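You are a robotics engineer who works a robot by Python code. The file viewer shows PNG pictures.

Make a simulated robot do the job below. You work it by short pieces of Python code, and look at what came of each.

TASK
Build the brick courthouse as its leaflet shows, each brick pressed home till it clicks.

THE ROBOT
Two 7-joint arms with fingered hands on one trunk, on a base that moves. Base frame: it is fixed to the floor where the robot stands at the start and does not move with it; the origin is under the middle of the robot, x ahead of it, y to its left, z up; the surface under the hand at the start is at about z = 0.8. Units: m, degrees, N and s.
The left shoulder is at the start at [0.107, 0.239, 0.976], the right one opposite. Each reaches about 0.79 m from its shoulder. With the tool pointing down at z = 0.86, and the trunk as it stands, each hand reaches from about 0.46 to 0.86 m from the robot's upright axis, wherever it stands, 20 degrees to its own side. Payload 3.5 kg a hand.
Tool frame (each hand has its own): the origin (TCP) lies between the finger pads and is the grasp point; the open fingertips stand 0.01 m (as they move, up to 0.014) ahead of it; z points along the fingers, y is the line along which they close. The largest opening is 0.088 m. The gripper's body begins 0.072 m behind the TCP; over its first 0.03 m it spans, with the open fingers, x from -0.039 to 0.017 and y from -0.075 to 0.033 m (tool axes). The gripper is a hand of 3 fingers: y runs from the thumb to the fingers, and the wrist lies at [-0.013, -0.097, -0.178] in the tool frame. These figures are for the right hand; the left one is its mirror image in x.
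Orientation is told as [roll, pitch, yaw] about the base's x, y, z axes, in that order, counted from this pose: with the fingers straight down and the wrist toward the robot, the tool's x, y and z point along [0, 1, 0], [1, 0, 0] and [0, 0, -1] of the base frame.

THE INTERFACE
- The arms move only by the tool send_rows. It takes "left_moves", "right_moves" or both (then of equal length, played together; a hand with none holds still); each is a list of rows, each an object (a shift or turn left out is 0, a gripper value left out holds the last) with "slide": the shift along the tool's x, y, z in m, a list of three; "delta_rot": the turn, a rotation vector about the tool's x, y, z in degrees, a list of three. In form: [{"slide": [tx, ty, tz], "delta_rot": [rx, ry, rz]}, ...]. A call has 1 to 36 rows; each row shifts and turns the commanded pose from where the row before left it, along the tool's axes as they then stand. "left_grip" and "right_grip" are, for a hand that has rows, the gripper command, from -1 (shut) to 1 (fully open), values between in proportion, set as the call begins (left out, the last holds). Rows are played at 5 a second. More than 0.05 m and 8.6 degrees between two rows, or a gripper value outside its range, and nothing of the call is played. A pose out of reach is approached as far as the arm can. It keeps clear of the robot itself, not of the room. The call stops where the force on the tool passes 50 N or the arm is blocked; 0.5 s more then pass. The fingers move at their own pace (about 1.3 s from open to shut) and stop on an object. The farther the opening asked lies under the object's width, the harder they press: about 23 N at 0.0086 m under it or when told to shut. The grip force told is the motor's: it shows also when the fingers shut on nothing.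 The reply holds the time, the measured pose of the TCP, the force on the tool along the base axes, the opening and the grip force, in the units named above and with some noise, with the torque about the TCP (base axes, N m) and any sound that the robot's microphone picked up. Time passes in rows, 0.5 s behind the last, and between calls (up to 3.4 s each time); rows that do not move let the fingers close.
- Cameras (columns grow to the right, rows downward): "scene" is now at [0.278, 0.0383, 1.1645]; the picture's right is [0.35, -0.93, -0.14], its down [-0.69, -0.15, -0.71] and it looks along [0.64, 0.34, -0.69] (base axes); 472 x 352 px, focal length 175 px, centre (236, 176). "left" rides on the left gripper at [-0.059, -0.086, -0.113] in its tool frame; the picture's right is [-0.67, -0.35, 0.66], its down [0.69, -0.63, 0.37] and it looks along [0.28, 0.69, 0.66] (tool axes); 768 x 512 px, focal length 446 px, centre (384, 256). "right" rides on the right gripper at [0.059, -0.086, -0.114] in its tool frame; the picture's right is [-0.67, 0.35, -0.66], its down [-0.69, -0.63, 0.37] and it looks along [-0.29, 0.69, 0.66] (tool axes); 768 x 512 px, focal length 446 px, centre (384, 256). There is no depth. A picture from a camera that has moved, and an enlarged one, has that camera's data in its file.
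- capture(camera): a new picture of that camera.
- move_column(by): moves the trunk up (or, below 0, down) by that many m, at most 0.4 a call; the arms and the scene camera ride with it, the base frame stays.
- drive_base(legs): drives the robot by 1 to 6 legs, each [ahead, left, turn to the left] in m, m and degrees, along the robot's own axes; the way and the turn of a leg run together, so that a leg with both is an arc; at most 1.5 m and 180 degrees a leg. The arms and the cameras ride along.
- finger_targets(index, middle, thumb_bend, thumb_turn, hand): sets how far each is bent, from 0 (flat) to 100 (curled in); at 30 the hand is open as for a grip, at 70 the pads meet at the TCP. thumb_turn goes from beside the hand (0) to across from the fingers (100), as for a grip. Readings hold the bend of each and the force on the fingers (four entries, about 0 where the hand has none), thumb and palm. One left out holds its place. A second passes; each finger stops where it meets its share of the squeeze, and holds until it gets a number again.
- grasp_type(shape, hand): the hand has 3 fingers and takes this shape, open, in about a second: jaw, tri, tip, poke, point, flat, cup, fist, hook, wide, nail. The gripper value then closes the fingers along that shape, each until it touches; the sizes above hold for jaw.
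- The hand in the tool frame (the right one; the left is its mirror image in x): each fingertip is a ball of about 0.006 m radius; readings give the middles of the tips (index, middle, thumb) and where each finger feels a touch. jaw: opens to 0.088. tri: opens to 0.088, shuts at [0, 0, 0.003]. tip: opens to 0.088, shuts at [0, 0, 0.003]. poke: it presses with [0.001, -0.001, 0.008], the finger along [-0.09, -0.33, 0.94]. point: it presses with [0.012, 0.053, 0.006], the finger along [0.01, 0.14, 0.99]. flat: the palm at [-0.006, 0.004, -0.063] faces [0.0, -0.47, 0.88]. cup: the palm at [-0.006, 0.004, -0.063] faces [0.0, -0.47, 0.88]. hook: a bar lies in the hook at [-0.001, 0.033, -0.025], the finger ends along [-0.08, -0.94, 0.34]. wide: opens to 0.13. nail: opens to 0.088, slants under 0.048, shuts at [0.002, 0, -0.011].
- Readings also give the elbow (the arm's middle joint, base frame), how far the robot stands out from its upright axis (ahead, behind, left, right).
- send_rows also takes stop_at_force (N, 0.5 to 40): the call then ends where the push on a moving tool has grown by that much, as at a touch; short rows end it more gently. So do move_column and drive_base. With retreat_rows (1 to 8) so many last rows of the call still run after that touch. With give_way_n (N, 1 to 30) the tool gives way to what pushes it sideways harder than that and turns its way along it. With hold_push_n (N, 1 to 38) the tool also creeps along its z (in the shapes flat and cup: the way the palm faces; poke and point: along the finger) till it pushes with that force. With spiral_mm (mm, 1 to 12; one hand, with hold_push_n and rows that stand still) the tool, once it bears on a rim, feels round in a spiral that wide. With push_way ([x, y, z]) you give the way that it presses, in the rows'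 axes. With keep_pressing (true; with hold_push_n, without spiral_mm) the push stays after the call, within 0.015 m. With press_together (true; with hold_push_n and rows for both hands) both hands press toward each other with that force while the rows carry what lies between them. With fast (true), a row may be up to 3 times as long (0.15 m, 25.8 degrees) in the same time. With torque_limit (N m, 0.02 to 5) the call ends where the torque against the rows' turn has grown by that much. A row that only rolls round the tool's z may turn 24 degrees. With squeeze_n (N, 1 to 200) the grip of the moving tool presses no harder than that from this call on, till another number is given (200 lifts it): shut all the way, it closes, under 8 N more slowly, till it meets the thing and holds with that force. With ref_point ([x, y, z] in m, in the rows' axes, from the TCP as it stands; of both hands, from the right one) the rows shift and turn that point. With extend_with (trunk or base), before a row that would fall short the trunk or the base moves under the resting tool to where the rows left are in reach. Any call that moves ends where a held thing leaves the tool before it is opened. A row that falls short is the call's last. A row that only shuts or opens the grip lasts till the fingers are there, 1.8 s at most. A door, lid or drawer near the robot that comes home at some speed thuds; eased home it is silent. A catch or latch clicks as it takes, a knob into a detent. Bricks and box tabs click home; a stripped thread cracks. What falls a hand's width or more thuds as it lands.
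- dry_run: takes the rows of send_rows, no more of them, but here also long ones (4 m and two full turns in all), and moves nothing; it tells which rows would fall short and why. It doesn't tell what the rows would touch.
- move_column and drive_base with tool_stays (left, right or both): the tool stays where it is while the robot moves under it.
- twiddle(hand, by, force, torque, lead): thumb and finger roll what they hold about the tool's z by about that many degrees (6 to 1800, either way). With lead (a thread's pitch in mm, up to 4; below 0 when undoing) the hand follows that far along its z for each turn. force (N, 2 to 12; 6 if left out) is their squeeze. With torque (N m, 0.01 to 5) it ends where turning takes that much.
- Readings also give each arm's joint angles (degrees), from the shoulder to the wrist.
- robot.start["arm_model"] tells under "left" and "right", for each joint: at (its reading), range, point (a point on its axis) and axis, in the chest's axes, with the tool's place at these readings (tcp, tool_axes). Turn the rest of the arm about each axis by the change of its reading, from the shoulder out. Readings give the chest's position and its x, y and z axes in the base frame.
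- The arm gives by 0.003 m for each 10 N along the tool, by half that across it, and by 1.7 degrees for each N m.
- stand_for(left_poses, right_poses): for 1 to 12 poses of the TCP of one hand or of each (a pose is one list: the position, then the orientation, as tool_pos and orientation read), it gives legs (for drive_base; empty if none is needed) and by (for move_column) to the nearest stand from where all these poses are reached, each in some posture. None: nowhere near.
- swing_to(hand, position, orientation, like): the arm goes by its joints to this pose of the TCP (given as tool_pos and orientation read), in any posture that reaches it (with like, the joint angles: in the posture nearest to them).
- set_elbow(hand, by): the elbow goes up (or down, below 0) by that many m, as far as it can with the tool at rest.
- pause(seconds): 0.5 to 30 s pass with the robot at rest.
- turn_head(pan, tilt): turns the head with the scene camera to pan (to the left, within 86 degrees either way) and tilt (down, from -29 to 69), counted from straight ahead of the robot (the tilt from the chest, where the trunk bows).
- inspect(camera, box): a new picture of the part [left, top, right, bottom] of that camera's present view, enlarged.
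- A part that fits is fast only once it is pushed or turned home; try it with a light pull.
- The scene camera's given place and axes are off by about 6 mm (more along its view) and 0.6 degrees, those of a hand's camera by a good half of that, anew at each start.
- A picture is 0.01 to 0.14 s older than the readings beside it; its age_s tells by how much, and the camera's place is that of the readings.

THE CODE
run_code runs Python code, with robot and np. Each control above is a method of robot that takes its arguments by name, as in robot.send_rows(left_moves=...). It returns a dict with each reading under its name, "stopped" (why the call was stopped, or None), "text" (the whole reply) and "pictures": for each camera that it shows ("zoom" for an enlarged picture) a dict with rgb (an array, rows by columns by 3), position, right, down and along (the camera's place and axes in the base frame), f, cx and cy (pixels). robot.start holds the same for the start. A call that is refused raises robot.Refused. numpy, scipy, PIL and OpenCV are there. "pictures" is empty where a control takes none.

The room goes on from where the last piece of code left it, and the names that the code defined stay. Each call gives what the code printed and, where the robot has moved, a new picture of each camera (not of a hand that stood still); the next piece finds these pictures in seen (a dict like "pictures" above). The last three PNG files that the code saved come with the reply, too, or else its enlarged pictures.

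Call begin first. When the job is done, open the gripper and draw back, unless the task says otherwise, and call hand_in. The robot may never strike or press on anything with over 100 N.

Request:
begin()

```text
The code runs in /workdir/runs/start0.
time: 0.0
left_tool_pos: [0.3428, 0.444, 1.0184]
left_orientation: [-0.1, 0.1, 0.0]
left_ft_force: [0.1, 0.6, -0.9]
left_moment: [0.01, -0.01, 0.0]
left_opening: 0.0876
left_grip_force: 0.1
left_shape: jaw
left_bend: [30.0, 30.0, 30.0, 97.0]
left_finger forces: [0.0, 0.0, 0.1, 0.0, 0.0, 0.0]
left_fingertips: [[-0.0046, 0.0494, 0.0011], [0.0092, 0.0497, 0.0032], [0.0, -0.0498, 0.0015]]
left_joint angles: [-44.5, 80.0, 109.6, 121.1, 144.3, -111.7, 56.7]
left_elbow: [0.03, 0.528, 1.0191]
right_tool_pos: [0.4682, 0.0082, 1.049]
right_orientation: [0.1, 0.1, -0.1]
right_ft_force: [0.1, -0.1, -0.7]
right_moment: [-0.02, -0.01, 0.04]
right_opening: 0.0873
right_grip_force: 0.0
right_shape: jaw
right_bend: [30.0, 30.0, 30.0, 97.0]
right_finger forces: [0.0, 0.0, 0.0, 0.1, 0.0, 0.0]
right_fingertips: [[0.005, 0.0495, 0.0019], [-0.0088, 0.0496, 0.002], [0.0003, -0.0497, 0.002]]
right_joint angles: [167.3, 49.9, -99.0, 107.1, -101.1, 93.1, -120.5]
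right_elbow: [0.3017, -0.2814, 1.2455]
trunk travel left (down, up): [-0.075, 0.38]
robot x, y, heading: [0.0005, -0.0001, -0.2]
stands out: [0.531, 0.244, 0.599, 0.34]
chest position: [0.0841, 0.0023, 0.9788]
chest axes: [[0.9286, -0.0006, -0.3711], [0.0, 1.0, -0.0016], [0.3711, 0.0014, 0.9286]]
head pan, tilt: [21.9, 23.7]
at 0 s; pictures: scene, right, left
```

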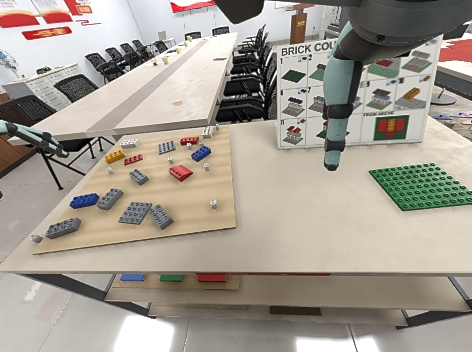

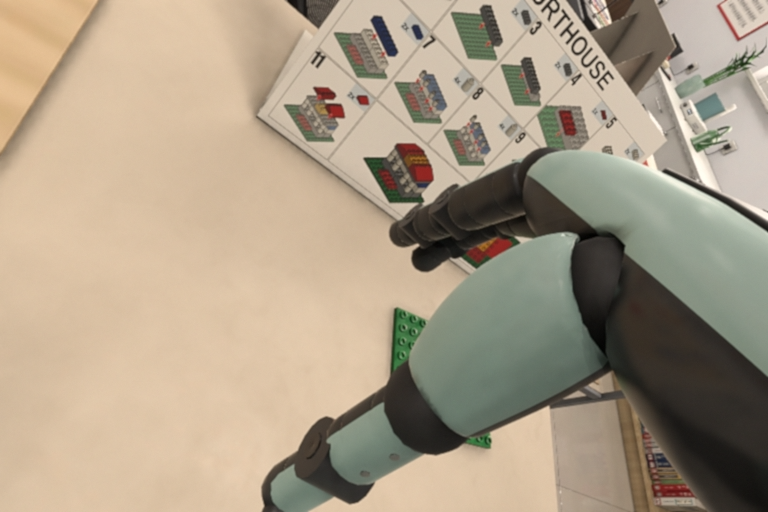

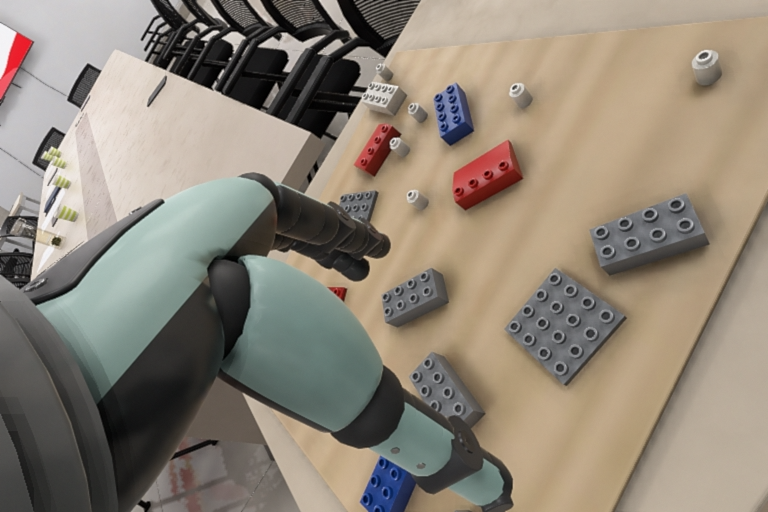

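```python
import json
print({k:(v if k not in('pictures','text') else '...') for k,v in robot.start.items()})
for k,p in robot.start['pictures'].items():
    print(k,{a:(b if a!='rgb' else b.shape) for a,b in p.items()})
r=robot.inspect(camera='scene',box=[270,30,450,160])
r=robot.inspect(camera='right',box=[250,0,680,290])
```

```text
{'stopped': None, 'text': '...', 'time': 0.0, 'left_tool_pos': [0.3428, 0.444, 1.0184], 'left_orientation': [-0.1, 0.1, 0.0], 'left_ft_force': [0.1, 0.6, -0.9], 'left_moment': [0.01, -0.01, 0.0], 'left_opening': 0.0876, 'left_grip_force': 0.1, 'left_shape': 'jaw', 'left_bend': [30.0, 30.0, 30.0, 97.0], 'left_finger forces': [0.0, 0.0, 0.1, 0.0, 0.0, 0.0], 'left_fingertips': [[-0.0046, 0.0494, 0.0011], [0.0092, 0.0497, 0.0032], [0.0, -0.0498, 0.0015]], 'left_joint angles': [-44.5, 80.0, 109.6, 121.1, 144.3, -111.7, 56.7], 'left_elbow': [0.03, 0.528, 1.0191], 'right_tool_pos': [0.4682, 0.0082, 1.049], 'right_orientation': [0.1, 0.1, -0.1], 'right_ft_force': [0.1, -0.1, -0.7], 'right_moment': [-0.02, -0.01, 0.04], 'right_opening': 0.0873, 'right_grip_force': 0.0, 'right_shape': 'jaw', 'right_bend': [30.0, 30.0, 30.0, 97.0], 'right_finger forces': [0.0, 0.0, 0.0, 0.1, 0.0, 0.0], 'right_fingertips': [[0.005, 0.0495, 0.0019], [-0.0088, 0.0496, 0.002], [0.0003, -0.0497, 0.002]], 'right_joint angles': [167.3, 49.9, -99.0, 107.1, -101.1, 93.1, -120.5], 'right_elbow': [0.3017, -0.2814, 1.2455], 'trunk travel left (down, up)': [-0.075, 0.38], 'robot x, y, heading': [0.0005, -0.0001, -0.2], 'stands out': [0.531, 0.244, 0.599, 0.34], 'chest position': [0.0841, 0.0023, 0.9788], 'chest axes': [[0.9286, -0.0006, -0.3711], [0.0, 1.0, -0.0016], [0.3711, 0.0014, 0.9286]], 'head pan, tilt': [21.9, 23.7], 'pictures': '...', 'arm_model': {'left': {'at': [-44.5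, 79.97, 109.63, 121.14, 144.33, -111.74, 56.72], 'range': [[-66.0, 170.0], [-23.0, 147.0], [-147.0, 147.0], [2.0, 144.0], [-164.0, 164.0], [-164.0, 164.0], [-172.0, 172.0]], 'point': [[0.0363, 0.1715, 0.0005], [0.0223, 0.2372, 0.006], [-0.0067, 0.3226, 0.0016], [-0.0644, 0.5268, 0.0181], [-0.0251, 0.5207, 0.1054], [0.0645, 0.453, 0.2641], [0.1115, 0.453, 0.2356]], 'axis': [[0.0015, -0.9549, -0.2969], [0.7154, 0.2085, -0.6669], [0.321, -0.9458, 0.0486], [0.8823, 0.28, -0.3783], [-0.4606, 0.3485, -0.8163], [-0.8022, -0.4743, -0.3625], [-0.8563, -0.001, 0.5165]], 'slides': [False, False, False, False, False, False, False], 'tcp': [0.2207, 0.4405, 0.1352], 'tool_axes': [[0.0001, 1.0, 0.0021], [0.9278, -0.0009, 0.373], [0.373, 0.0019, -0.9278]]}, 'right': {'at': [167.3, 49.94, -99.01, 107.07, -101.07, 93.12, -120.54], 'range': [[-66.0, 170.0], [-23.0, 147.0], [-147.0, 147.0], [2.0, 144.0], [-164.0, 164.0], [-164.0, 164.0], [-172.0, 172.0]], 'point': [[0.0365, -0.1745, 0.0], [0.0408, -0.2303, 0.0375], [0.0572, -0.2552, 0.1228], [0.1033, -0.2862, 0.3282], [0.1293, -0.1965, 0.3502], [0.1689, -0.0067, 0.3375], [0.216, -0.0066, 0.3092]], 'axis': [[-0.0004, -0.9558, 0.2941], [0.9763, -0.0641, -0.2068], [0.1819, -0.2756, 0.9439], [-0.9458, 0.2136, 0.2446], [0.2038, 0.9769, -0.065], [0.0443, 0.4432, -0.8953], [0.8568, 0.0013, -0.5156]], 'slides': [False, False, False, False, False, False, False], 'tcp': [0.3252, 0.0064, 0.2089], 'tool_axes': [[0.0007, 1.0, 0.0037], [0.9274, -0.002, 0.374], [0.374, 0.0031, -0.9274]]}}}
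scene {'position': array([0.278 , 0.0383, 1.1645]), 'right': array([ 0.3463, -0.9281, -0.137 ]), 'down': array([-0.6866, -0.1513, -0.7111]), 'along': array([ 0.6392,  0.3403, -0.6896]), 'f': 175.4, 'cx': 236.0, 'cy': 176.0, 'age_s': 0.018, 'rgb': (352, 472, 3)}
right {'position': array([0.3805, 0.0687, 1.1632]), 'right': array([ 0.3493, -0.6697,  0.6553]), 'down': array([-0.6298, -0.6856, -0.365 ]), 'along': array([ 0.6939, -0.2852, -0.6612]), 'f': 445.6, 'cx': 384.0, 'cy': 256.0, 'age_s': 0.026, 'rgb': (512, 768, 3)}
left {'position': array([0.258 , 0.3848, 1.1326]), 'right': array([-0.3496, -0.6705, -0.6544]), 'down': array([-0.6292,  0.6855, -0.3663]), 'along': array([ 0.6942,  0.2837, -0.6615]), 'f': 445.6, 'cx': 384.0, 'cy': 256.0, 'age_s': 0.016, 'rgb': (512, 768, 3)}
at 0 s; pictures: 002_zoom.png, 003_zoom.png
```

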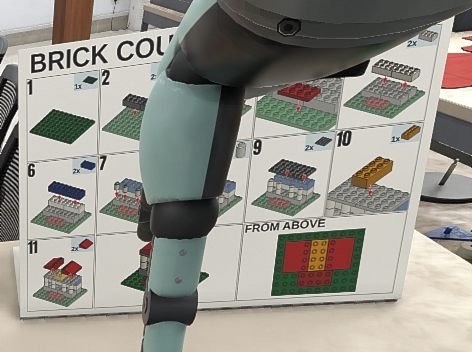

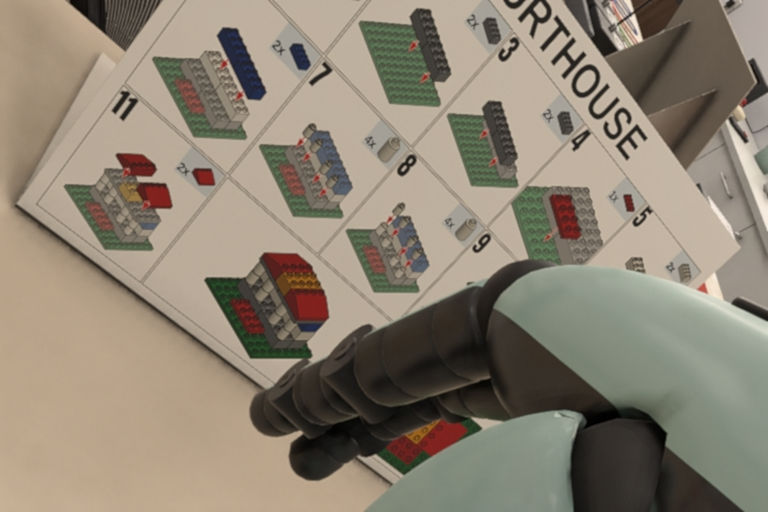

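```python
src = r'''
import numpy as np, cv2, time
from scipy.spatial.transform import Rotation as Rot
from PIL import Image
R0=np.array([[0,1,0],[1,0,0],[0,0,-1.]]).T
def o2R(o): return Rot.from_euler('xyz',o,degrees=True).as_matrix()@R0
def R2o(R): return Rot.from_matrix(R@R0.T).as_euler('xyz',degrees=True)
S={'last':robot.start}
def upd(r):
    if 'left_tool_pos' in r or 'right_tool_pos' in r:
        d=dict(S['last']); d.update(r); S['last']=d
    return r
def pose(h):
    r=S['last']; return np.array(r[h+'_tool_pos']), o2R(r[h+'_orientation'])
def brief(r,h):
    print(h,'t',r.get('time'),'pos',r.get(h+'_tool_pos'),'ori',r.get(h+'_orientation'),'F',r.get(h+'_ft_force'),'M',r.get(h+'_moment'),'open',r.get(h+'_opening'),'gf',r.get(h+'_grip_force'),'stopped',r.get('stopped'))
def rows_to(p0,Ra,p1,Rb,step=0.04,astep=8.0,n=None):
    rv=Rot.from_matrix(Ra.T@Rb).as_rotvec()
    d=np.array(p1)-p0
    if n is None: n=max(1,int(np.ceil(max(np.linalg.norm(d)/step,np.degrees(np.linalg.norm(rv))/astep))))
    rows=[]
    for i in range(n):
        Ri=Ra@Rot.from_rotvec(rv*i/n).as_matrix()
        rows.append({'slide':[float(x) for x in Ri.T@d/n],'delta_rot':[float(x) for x in np.degrees(rv/n)]})
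    return rows
def send(h,rows,grip=None,**kw):
    a={h+'_moves':rows}
    if grip is not None: a[h+'_grip']=float(grip)
    return upd(robot.send_rows(**a,**kw))
ZERO={'slide':[0,0,0],'delta_rot':[0,0,0]}
def goto(h,p=None,o=None,grip=None,step=0.04,astep=8.0,quiet=False,**kw):
    p0,Ra=pose(h)
    p1=p0 if p is None else np.array(p,float)
    Rb=Ra if o is None else (o2R(o) if np.ndim(o)==1 else np.array(o))
    rows=rows_to(p0,Ra,p1,Rb,step,astep)
    while rows:
        r=send(h,rows[:36],grip,**kw); rows=rows[36:]
        if r['stopped']: break
    if not quiet: brief(r,h)
    return r
def proj(pic,P):
    P=np.atleast_2d(P)-pic['position']
    z=P@pic['along']
    return np.stack([pic['cx']+pic['f']*(P@pic['right'])/z, pic['cy']+pic['f']*(P@pic['down'])/z],1)
def ray(pic,u,v):
    return pic['along']+pic['right']*(u-pic['cx'])/pic['f']+pic['down']*(v-pic['cy'])/pic['f']
def onz(pic,u,v,z):
    d=ray(pic,u,v); return pic['position']+d*(z-pic['position'][2])/d[2]
def save(a,name):
    Image.fromarray(np.asarray(a).astype(np.uint8)).save(name)
def cap(c): return robot.capture(camera=c)['pictures'][c]
def zoom(c,box): return robot.inspect(camera=c,box=[int(b) for b in box])['pictures']['zoom']
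'''
open('lib0.py','w').write(src); exec(src)
np.set_printoptions(precision=4,suppress=True)
r=goto('right',[0.42,-0.25,1.05],[0,0,0])
r=upd(robot.turn_head(pan=-5,tilt=15))
print(r['text'])
```

```text
right t 2.5 pos [0.4184, -0.2491, 1.0518] ori [0.1, 0.2, -0.1] F [-0.1, 0.6, 0.4] M [0.01, 0.0, -0.01] open 0.0874 gf 0.1 stopped None
time: 3.8
left_tool_pos: [0.3428, 0.4437, 1.0186]
left_orientation: [-0.1, 0.1, 0.0]
left_ft_force: [0.3, 0.6, 0.0]
left_moment: [0.0, -0.01, 0.0]
left_opening: 0.0876
left_grip_force: 0.0
left_shape: jaw
left_bend: [30.0, 30.0, 30.0, 97.0]
left_finger forces: [0.0, 0.0, 0.0, 0.1, 0.1, 0.0]
left_fingertips: [[-0.0046, 0.0494, 0.0011], [0.0092, 0.0497, 0.0032], [0.0, -0.0498, 0.0015]]
left_joint angles: [-44.4, 80.0, 109.4, 121.0, 144.3, -111.7, 56.5]
left_elbow: [0.03, 0.528, 1.0191]
right_tool_pos: [0.4186, -0.249, 1.0517]
right_orientation: [0.1, 0.2, -0.1]
right_ft_force: [-0.5, -0.1, 0.4]
right_moment: [-0.03, -0.03, -0.01]
right_opening: 0.0874
right_grip_force: 0.1
right_shape: jaw
right_bend: [30.0, 30.0, 30.0, 97.0]
right_finger forces: [0.0, 0.1, 0.1, 0.0, 0.1, 0.1]
right_fingertips: [[0.005, 0.0495, 0.0019], [-0.0088, 0.0496, 0.002], [0.0003, -0.0497, 0.002]]
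right_joint angles: [151.3, 102.8, -77.4, 130.7, -113.0, 115.5, -156.8]
right_elbow: [0.2084, -0.5007, 1.1115]
trunk travel left (down, up): [-0.075, 0.38]
robot x, y, heading: [0.0005, -0.0001, -0.2]
stands out: [0.482, 0.245, 0.598, 0.565]
chest position: [0.083, 0.0008, 0.9793]
chest axes: [[0.9288, -0.0002, -0.3705], [0.0, 1.0, -0.0005], [0.3705, 0.0004, 0.9288]]
head pan, tilt: [-4.9, 15.1]
at 4 s; pictures: scene, right
```

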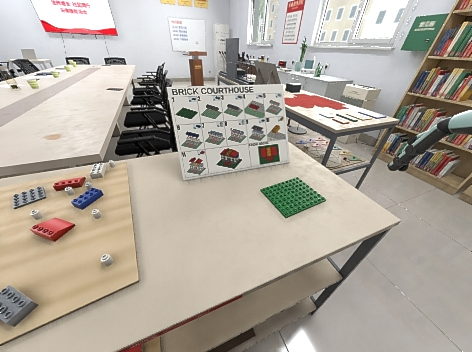

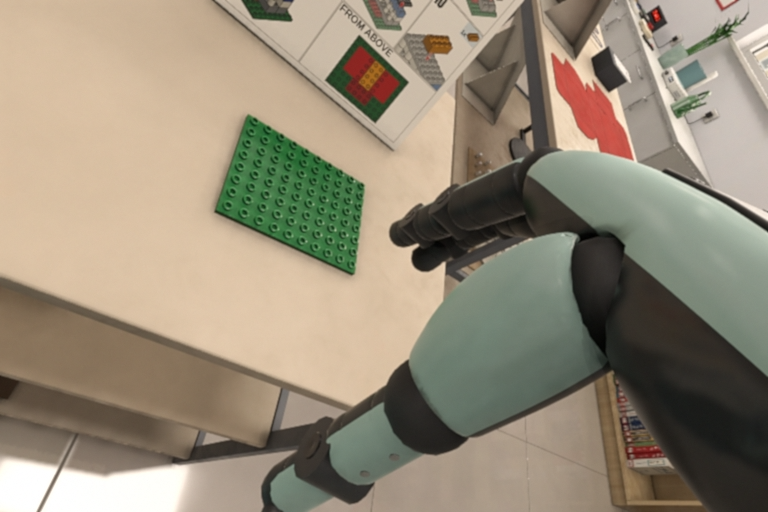

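```python
sc=seen['scene']
for uv in [(183,180),(289,162),(261,191),(297,178),(326,200),(286,218)]:
    print(uv,onz(sc,*uv,0.8))
z=zoom('scene',[165,80,295,182])
z=zoom('scene',[168,90,232,138])
z=zoom('scene',[226,86,290,134])
```

```text
(183, 180) [0.7756 0.1236 0.8   ]
(289, 162) [ 0.8793 -0.2843  0.8   ]
(261, 191) [ 0.7079 -0.1345  0.8   ]
(297, 178) [ 0.7718 -0.2785  0.8   ]
(326, 200) [ 0.6575 -0.3294  0.8   ]
(286, 218) [ 0.5946 -0.182   0.8   ]
at 4 s; pictures: 007_zoom.png, 008_zoom.png, 009_zoom.png
```

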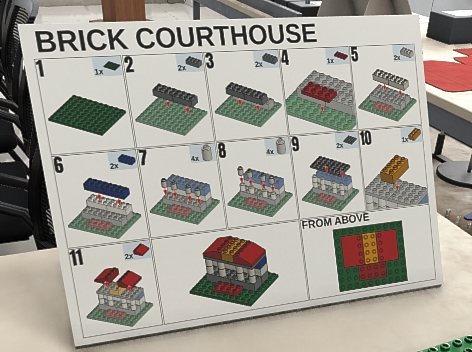

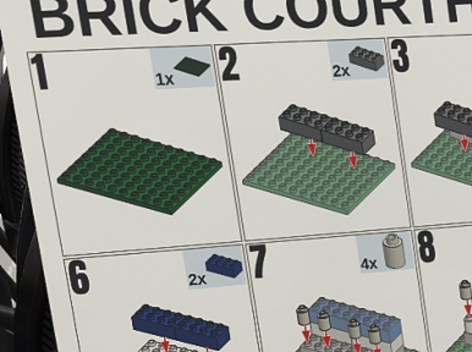

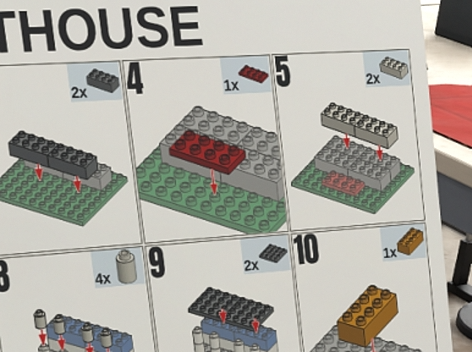

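```python
r=goto('right',[0.50,-0.24,1.04],[0,-22,0])
```

```text
right t 5.0 pos [0.4979, -0.241, 1.0411] ori [-0.2, -22.1, 0.2] F [1.0, -0.6, -1.2] M [-0.03, -0.02, 0.02] open 0.0877 gf 0.0 stopped None
at 5 s; pictures: scene, right
```

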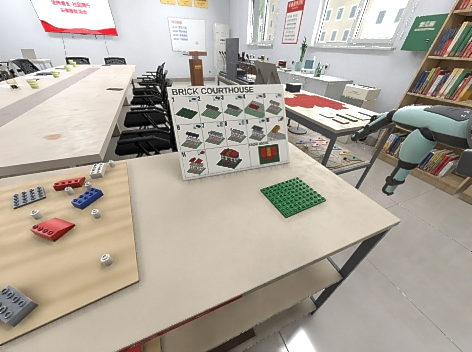

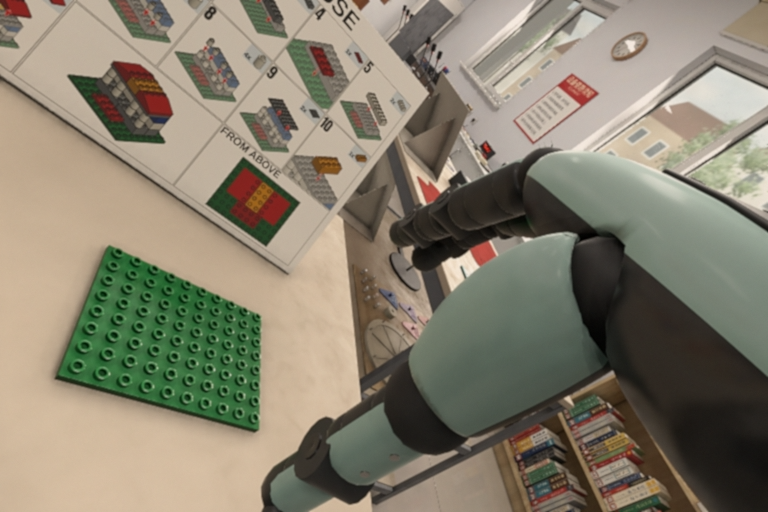

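```python
r=goto('right',[0.52,-0.15,1.04],[0,-22,18])
```

```text
right t 6.7 pos [0.5216, -0.15, 1.04] ori [0.0, -22.4, 17.9] F [0.0, 0.5, -0.5] M [-0.01, -0.07, -0.01] open 0.0877 gf 0.0 stopped None
at 7 s; pictures: scene, right
```

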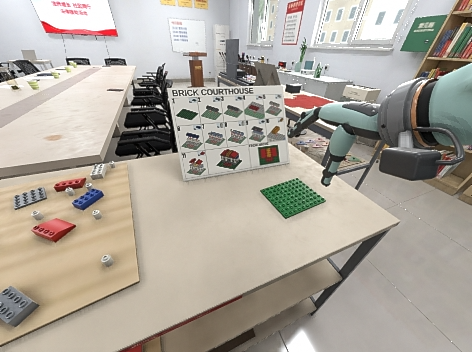

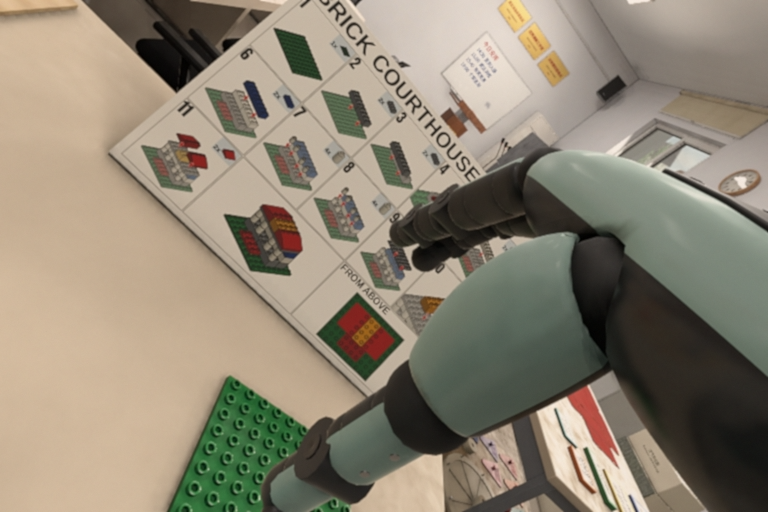

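```python
src2=r'''
def planeview(cam,pic,org,ex,ey,w,h,ppm,zoomit=True):
    # org top-left 3D, ex right, ey down; w,h in m
    org=np.array(org,float);ex=np.array(ex,float);ey=np.array(ey,float)
    C=np.array([org,org+ex*w,org+ex*w+ey*h,org+ey*h])
    if zoomit:
        uv=proj(pic,C); H,W=pic['rgb'].shape[:2]
        l,t=np.maximum(uv.min(0)-2,0); r_,b=np.minimum(uv.max(0)+2,[W,H])
        z=zoom(cam,[l,t,np.ceil(r_),np.ceil(b)])
    else: z=pic
    uv=proj(z,C).astype(np.float32)
    Wd,Hd=int(round(w*ppm)),int(round(h*ppm))
    M=cv2.getPerspectiveTransform(uv,np.float32([[0,0],[Wd,0],[Wd,Hd],[0,Hd]])-0.5)
    return cv2.warpPerspective(np.ascontiguousarray(z['rgb']),M,(Wd,Hd),flags=cv2.INTER_CUBIC)
def tri(obs):
    A=np.zeros((3,3));b=np.zeros(3)
    for pic,(u,v) in obs:
        d=ray(pic,u,v);d/=np.linalg.norm(d);P=np.eye(3)-np.outer(d,d);A+=P;b+=P@pic['position']
    return np.linalg.solve(A,b)
'''
open('lib1.py','w').write(src2); exec(src2)
rp=seen['right']; sc=seen['scene']
BL=tri([(sc,(183,180)),(rp,(110,152))]); print(BL, onz(rp,110,152,0.8))
TL=tri([(sc,(167.5,96.5)),(rp,(309,0))]); print(TL)
ex=np.array([0.246,-0.969,0]); up=TL-BL; up-=ex*(up@ex); print(up,np.linalg.norm(up)); up/=np.linalg.norm(up)
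org=BL+up*0.29-ex*0.01
save(planeview('right',rp,org,ex,-up,0.44,0.30,2500),'a.png')
```

```text
[0.7482 0.1165 0.8218] [0.7719 0.1335 0.8   ]
[0.9176 0.1613 1.0393]
[0.1698 0.0431 0.2174] 0.27921749113715766
at 7 s; pictures: a.png
```

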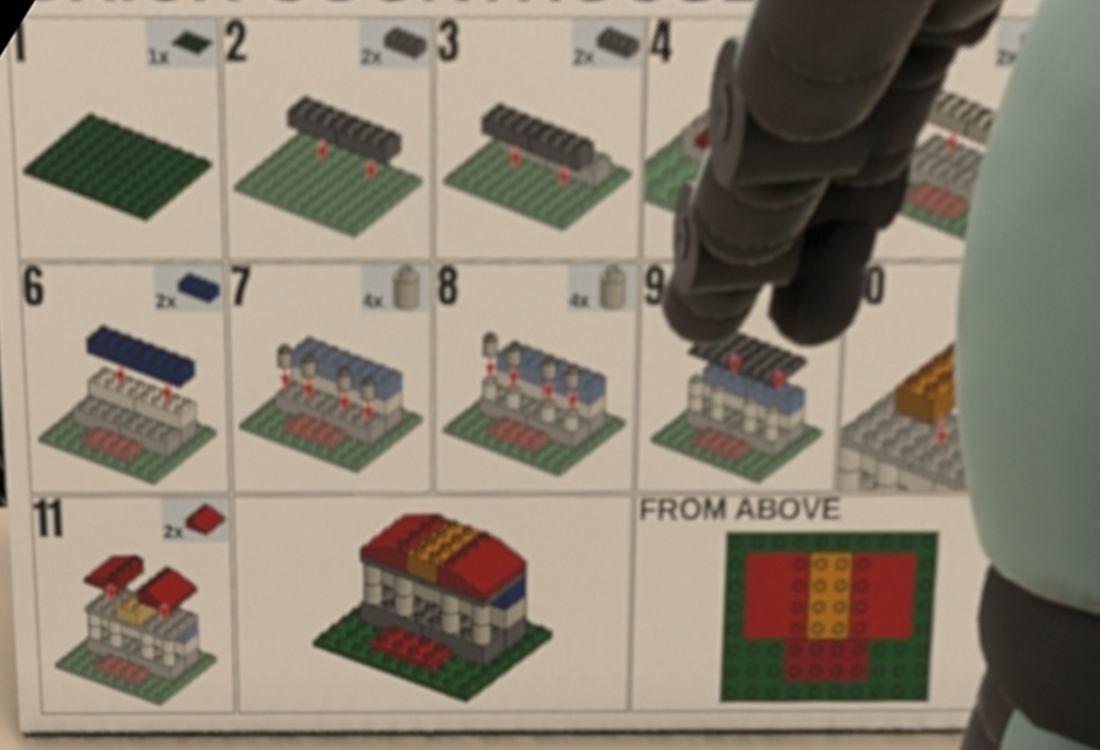

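```python
def panel(x0,y0,x1,y1,s=3.0):
    return planeview('right',rp,org+ex*x0/2500-up*y0/2500,ex,-up,(x1-x0)/2500,(y1-y0)/2500,2500*s)
save(np.hstack([panel(225,20,435,260),panel(435,20,645,260)]),'a.png')
save(np.hstack([panel(20,260,230,500),panel(228,260,438,500),panel(432,260,642,500)]),'b.png')
save(np.hstack([panel(30,495,240,715),panel(300,495,570,715),panel(710,495,950,715)]),'c.png')
```

```text
at 7 s; pictures: a.png, b.png
```

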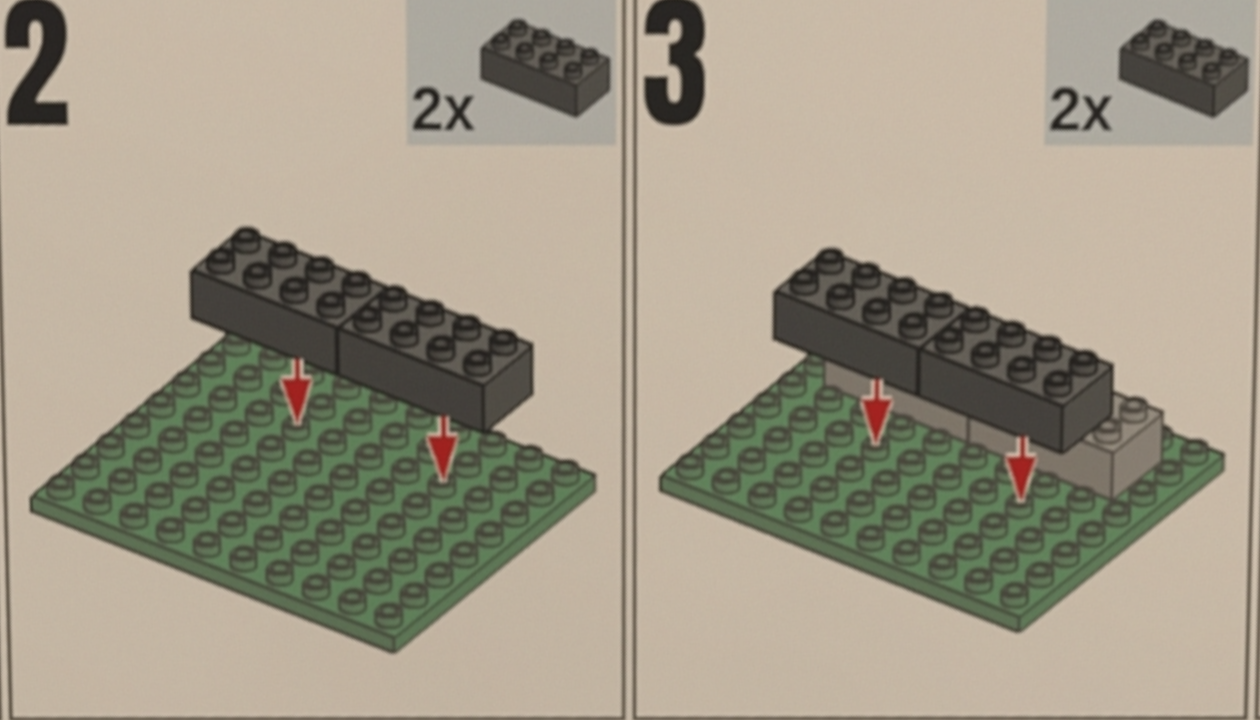

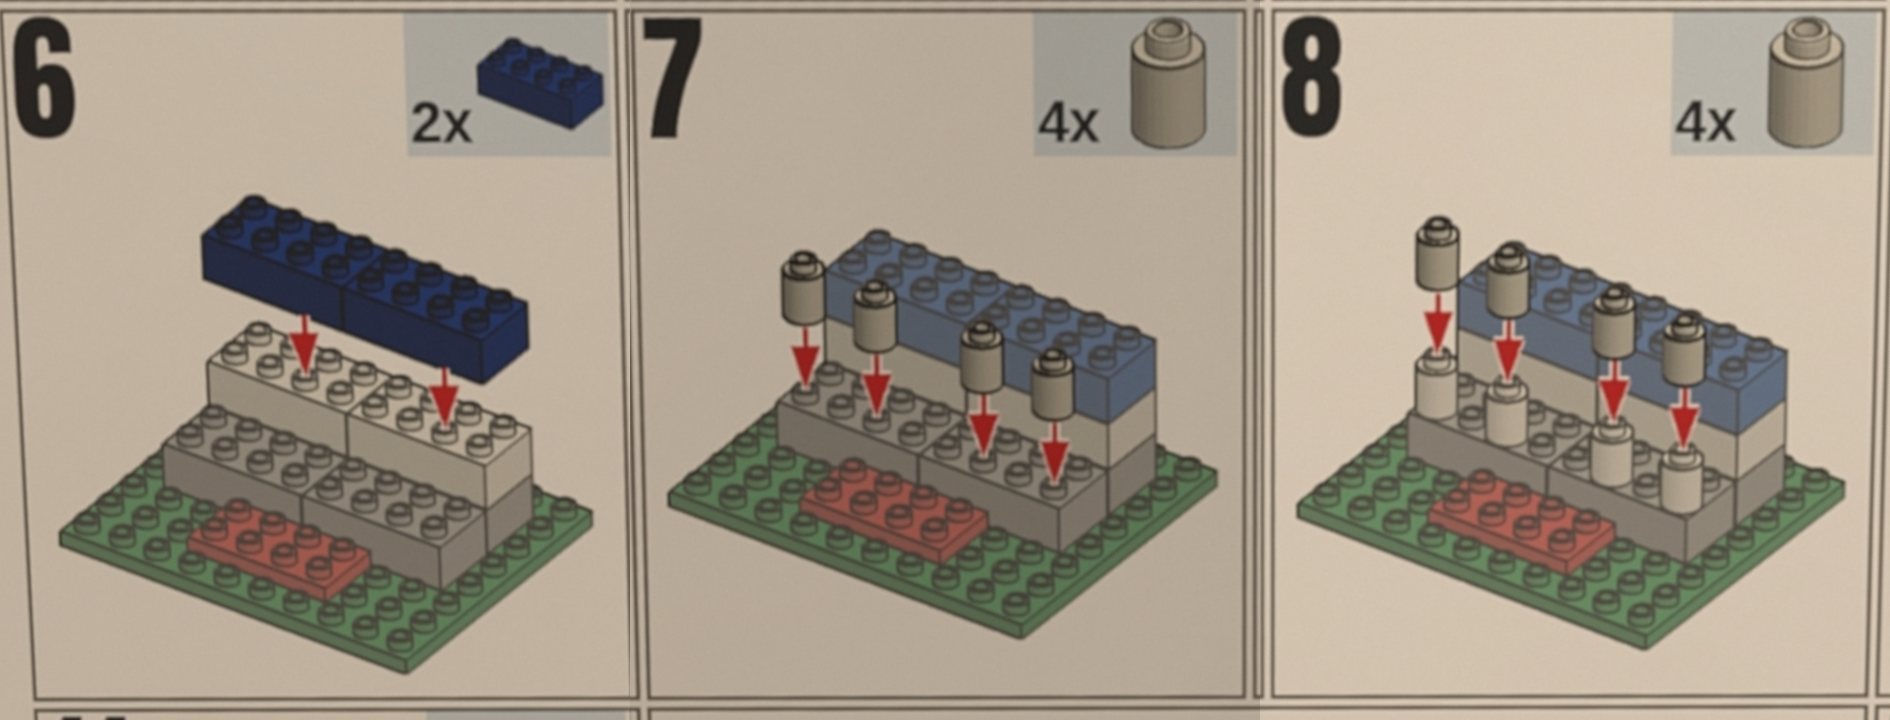

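View /workdir/runs/start0/c.png

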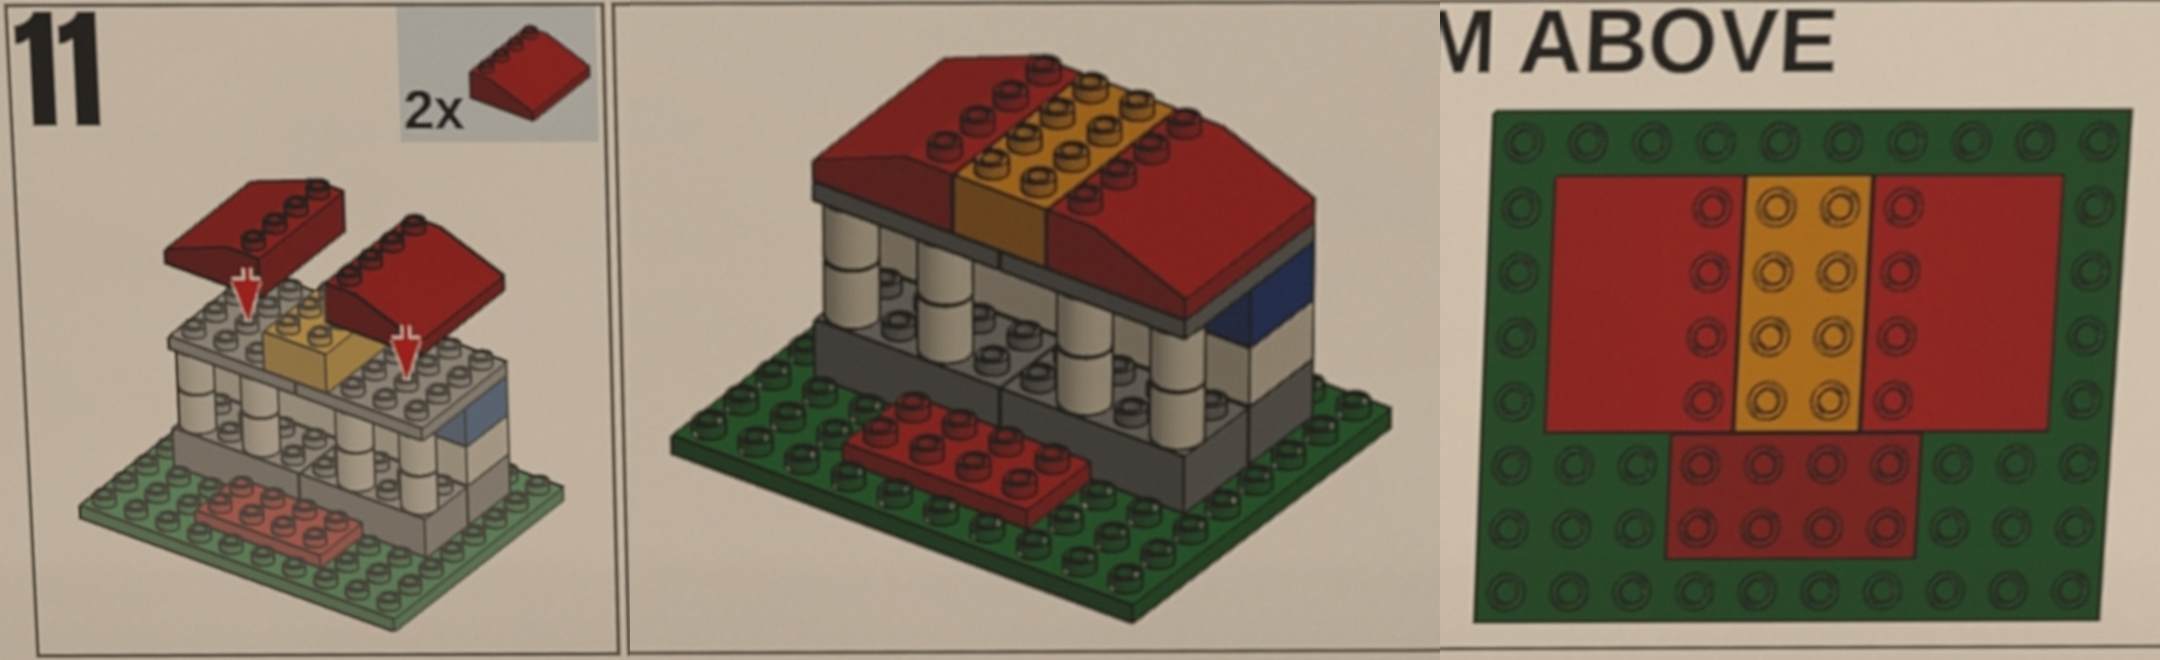

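```python
r=goto('right',[0.56,-0.24,1.06],[0,-32,5])
rp=cap('right')
save(np.hstack([panel(640,20,850,260),panel(845,20,1055,260)]),'a.png')
save(np.hstack([panel(635,260,845,500),panel(835,260,1045,500)]),'b.png')
```

```text
right t 8.3 pos [0.5582, -0.2398, 1.0601] ori [-0.2, -31.7, 5.1] F [-0.2, -0.1, -1.0] M [0.01, -0.02, 0.01] open 0.0877 gf 0.0 stopped None
at 8 s; pictures: scene, right, a.png, b.png
```

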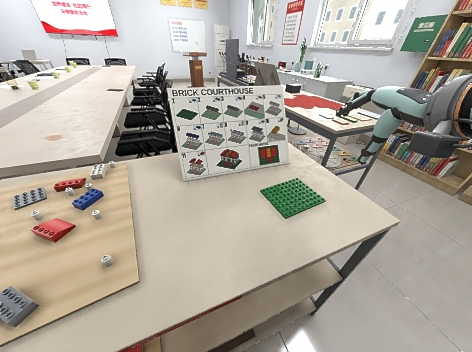

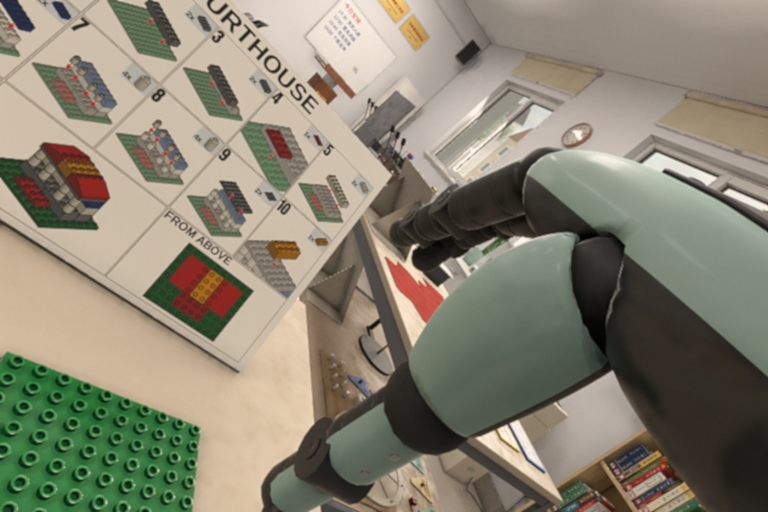

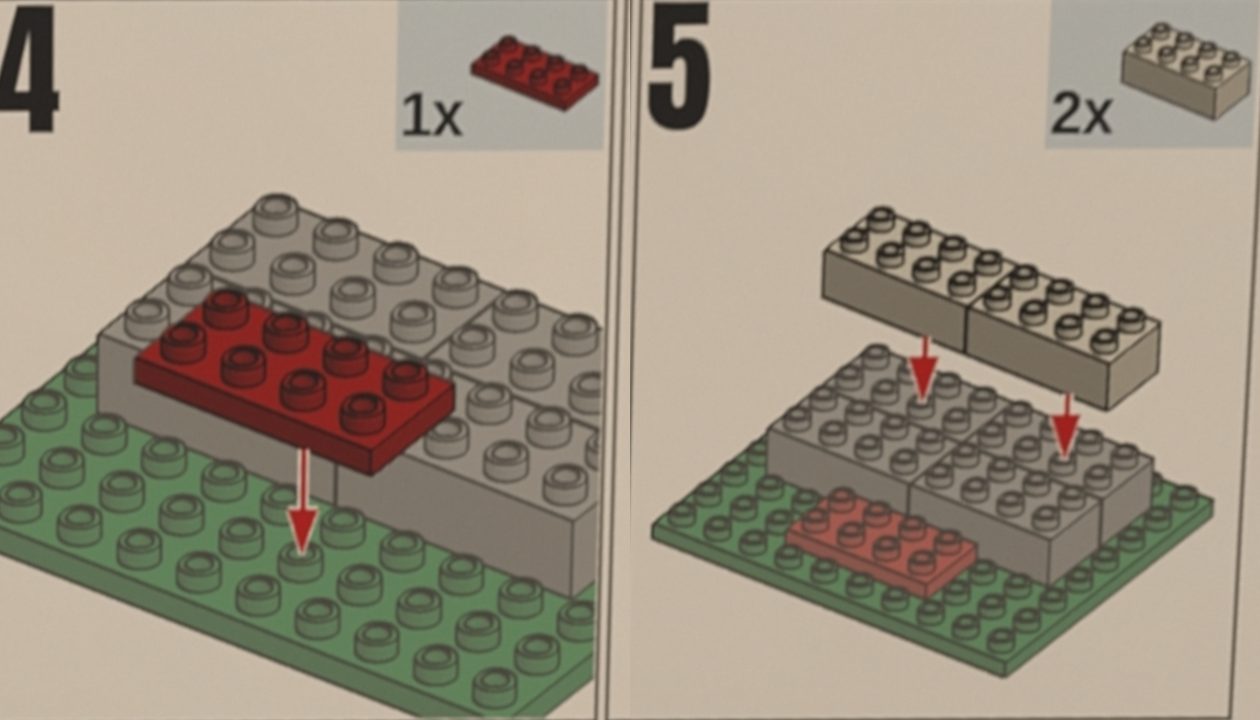

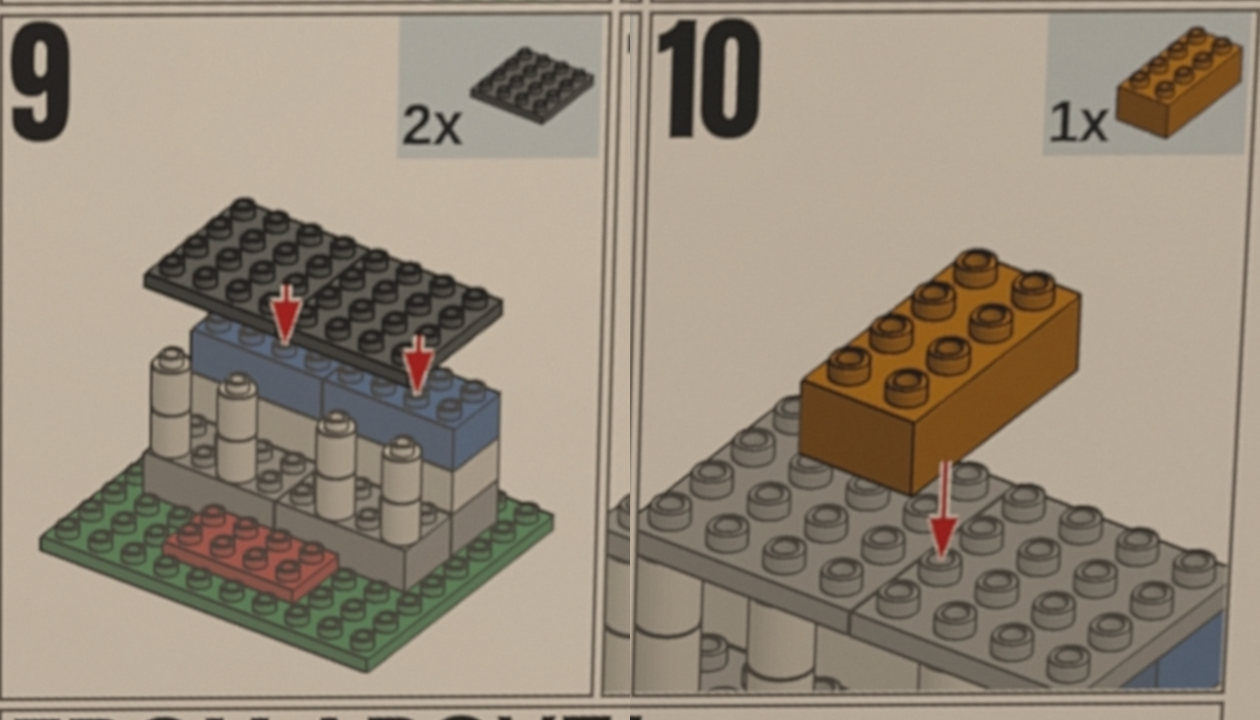

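```python
r=upd(robot.turn_head(pan=48,tilt=25))
sc=cap('scene')
def top(cam,pic,cx,cy,w,h,z,ppm,zoomit=True):
    # x up, y left
    return planeview(cam,pic,[cx+h/2,cy+w/2,z],[0,-1,0],[-1,0,0],w,h,ppm,zoomit)
im=top('scene',sc,0.52,0.2,1.3,0.8,0.8,1000,False)
save(im,'a.png')
z=zoom('scene',[130,70,340,230])
save(z['rgb'],'b.png')
```

```text
at 10 s; pictures: scene, a.png, b.png
```

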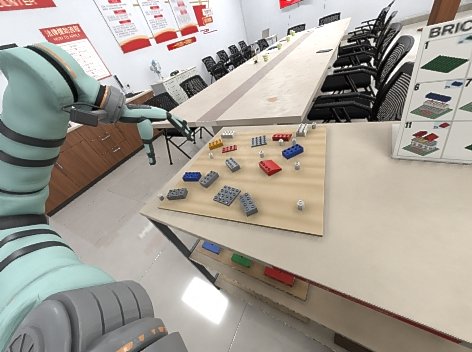

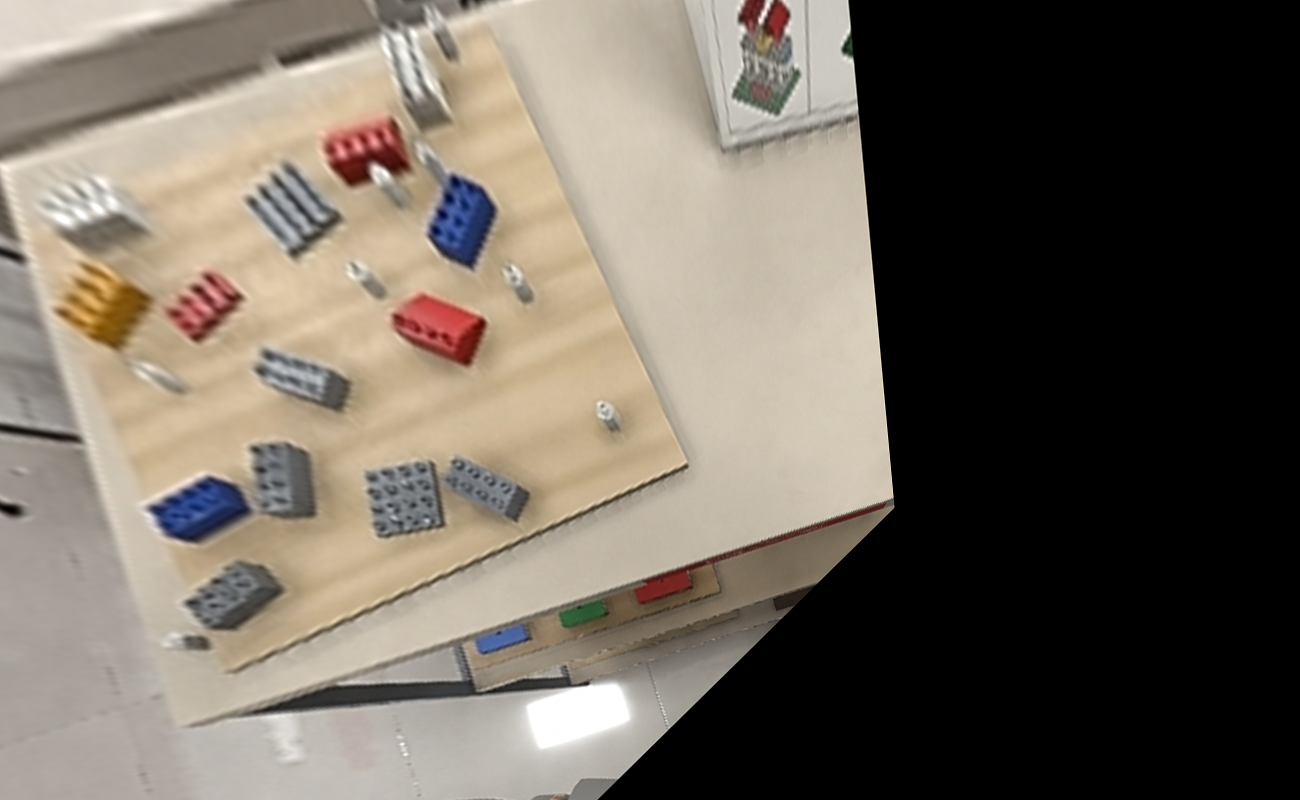

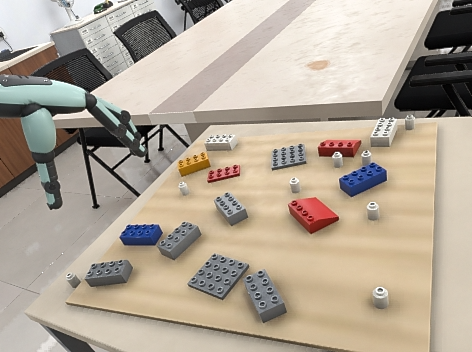

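```python
t0=time.time()
r=goto('right',[0.48,-0.24,1.02],[0,0,0])
r=upd(robot.turn_head(pan=0,tilt=30))
r=upd(robot.drive_base(legs=[[0,0,18],[0,-0.30,0]]))
print(r['text']); print(time.time()-t0)
```

```text
right t 11.5 pos [0.4785, -0.2389, 1.02] ori [0.2, 0.0, -0.2] F [0.4, 0.1, 0.2] M [0.03, -0.02, -0.02] open 0.0877 gf 0.2 stopped None
time: 16.5
left_tool_pos: [0.283, 0.2389, 1.0188]
left_orientation: [-0.2, 0.1, 17.9]
left_ft_force: [0.8, 0.2, 0.6]
left_moment: [-0.02, 0.02, -0.01]
left_opening: 0.0876
left_grip_force: 0.0
left_shape: jaw
left_bend: [30.0, 30.0, 30.0, 97.0]
left_finger forces: [0.0, 0.0, 0.1, 0.1, 0.0, 0.0]
left_fingertips: [[-0.0046, 0.0494, 0.0011], [0.0092, 0.0497, 0.0032], [0.0, -0.0498, 0.0015]]
left_joint angles: [-44.3, 79.9, 108.8, 121.2, 143.9, -111.4, 56.4]
left_elbow: [-0.0422, 0.2232, 1.0209]
right_tool_pos: [0.6239, -0.3685, 1.0208]
right_orientation: [0.1, 0.0, 17.8]
right_ft_force: [0.4, 0.2, -0.5]
right_moment: [-0.04, 0.04, -0.01]
right_opening: 0.0877
right_grip_force: 0.0
right_shape: jaw
right_bend: [30.0, 30.0, 30.0, 97.0]
right_finger forces: [0.1, 0.0, 0.0, 0.0, 0.0, 0.0]
right_fingertips: [[0.005, 0.0495, 0.0019], [-0.0088, 0.0496, 0.002], [0.0003, -0.0497, 0.002]]
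right_joint angles: [138.9, 97.1, -77.2, 126.6, -116.9, 104.4, -151.4]
right_elbow: [0.4747, -0.6766, 1.1129]
trunk travel left (down, up): [-0.077, 0.378]
robot x, y, heading: [0.0935, -0.2871, 18.1]
stands out: [0.544, 0.264, 0.598, 0.557]
chest position: [0.1727, -0.2627, 0.98]
chest axes: [[0.8846, 0.2863, -0.3681], [-0.3078, 0.9514, 0.0002], [0.3503, 0.1131, 0.9298]]
head pan, tilt: [0.0, 30.1]
7.279175519943237
at 16 s; pictures: scene, right, left
```

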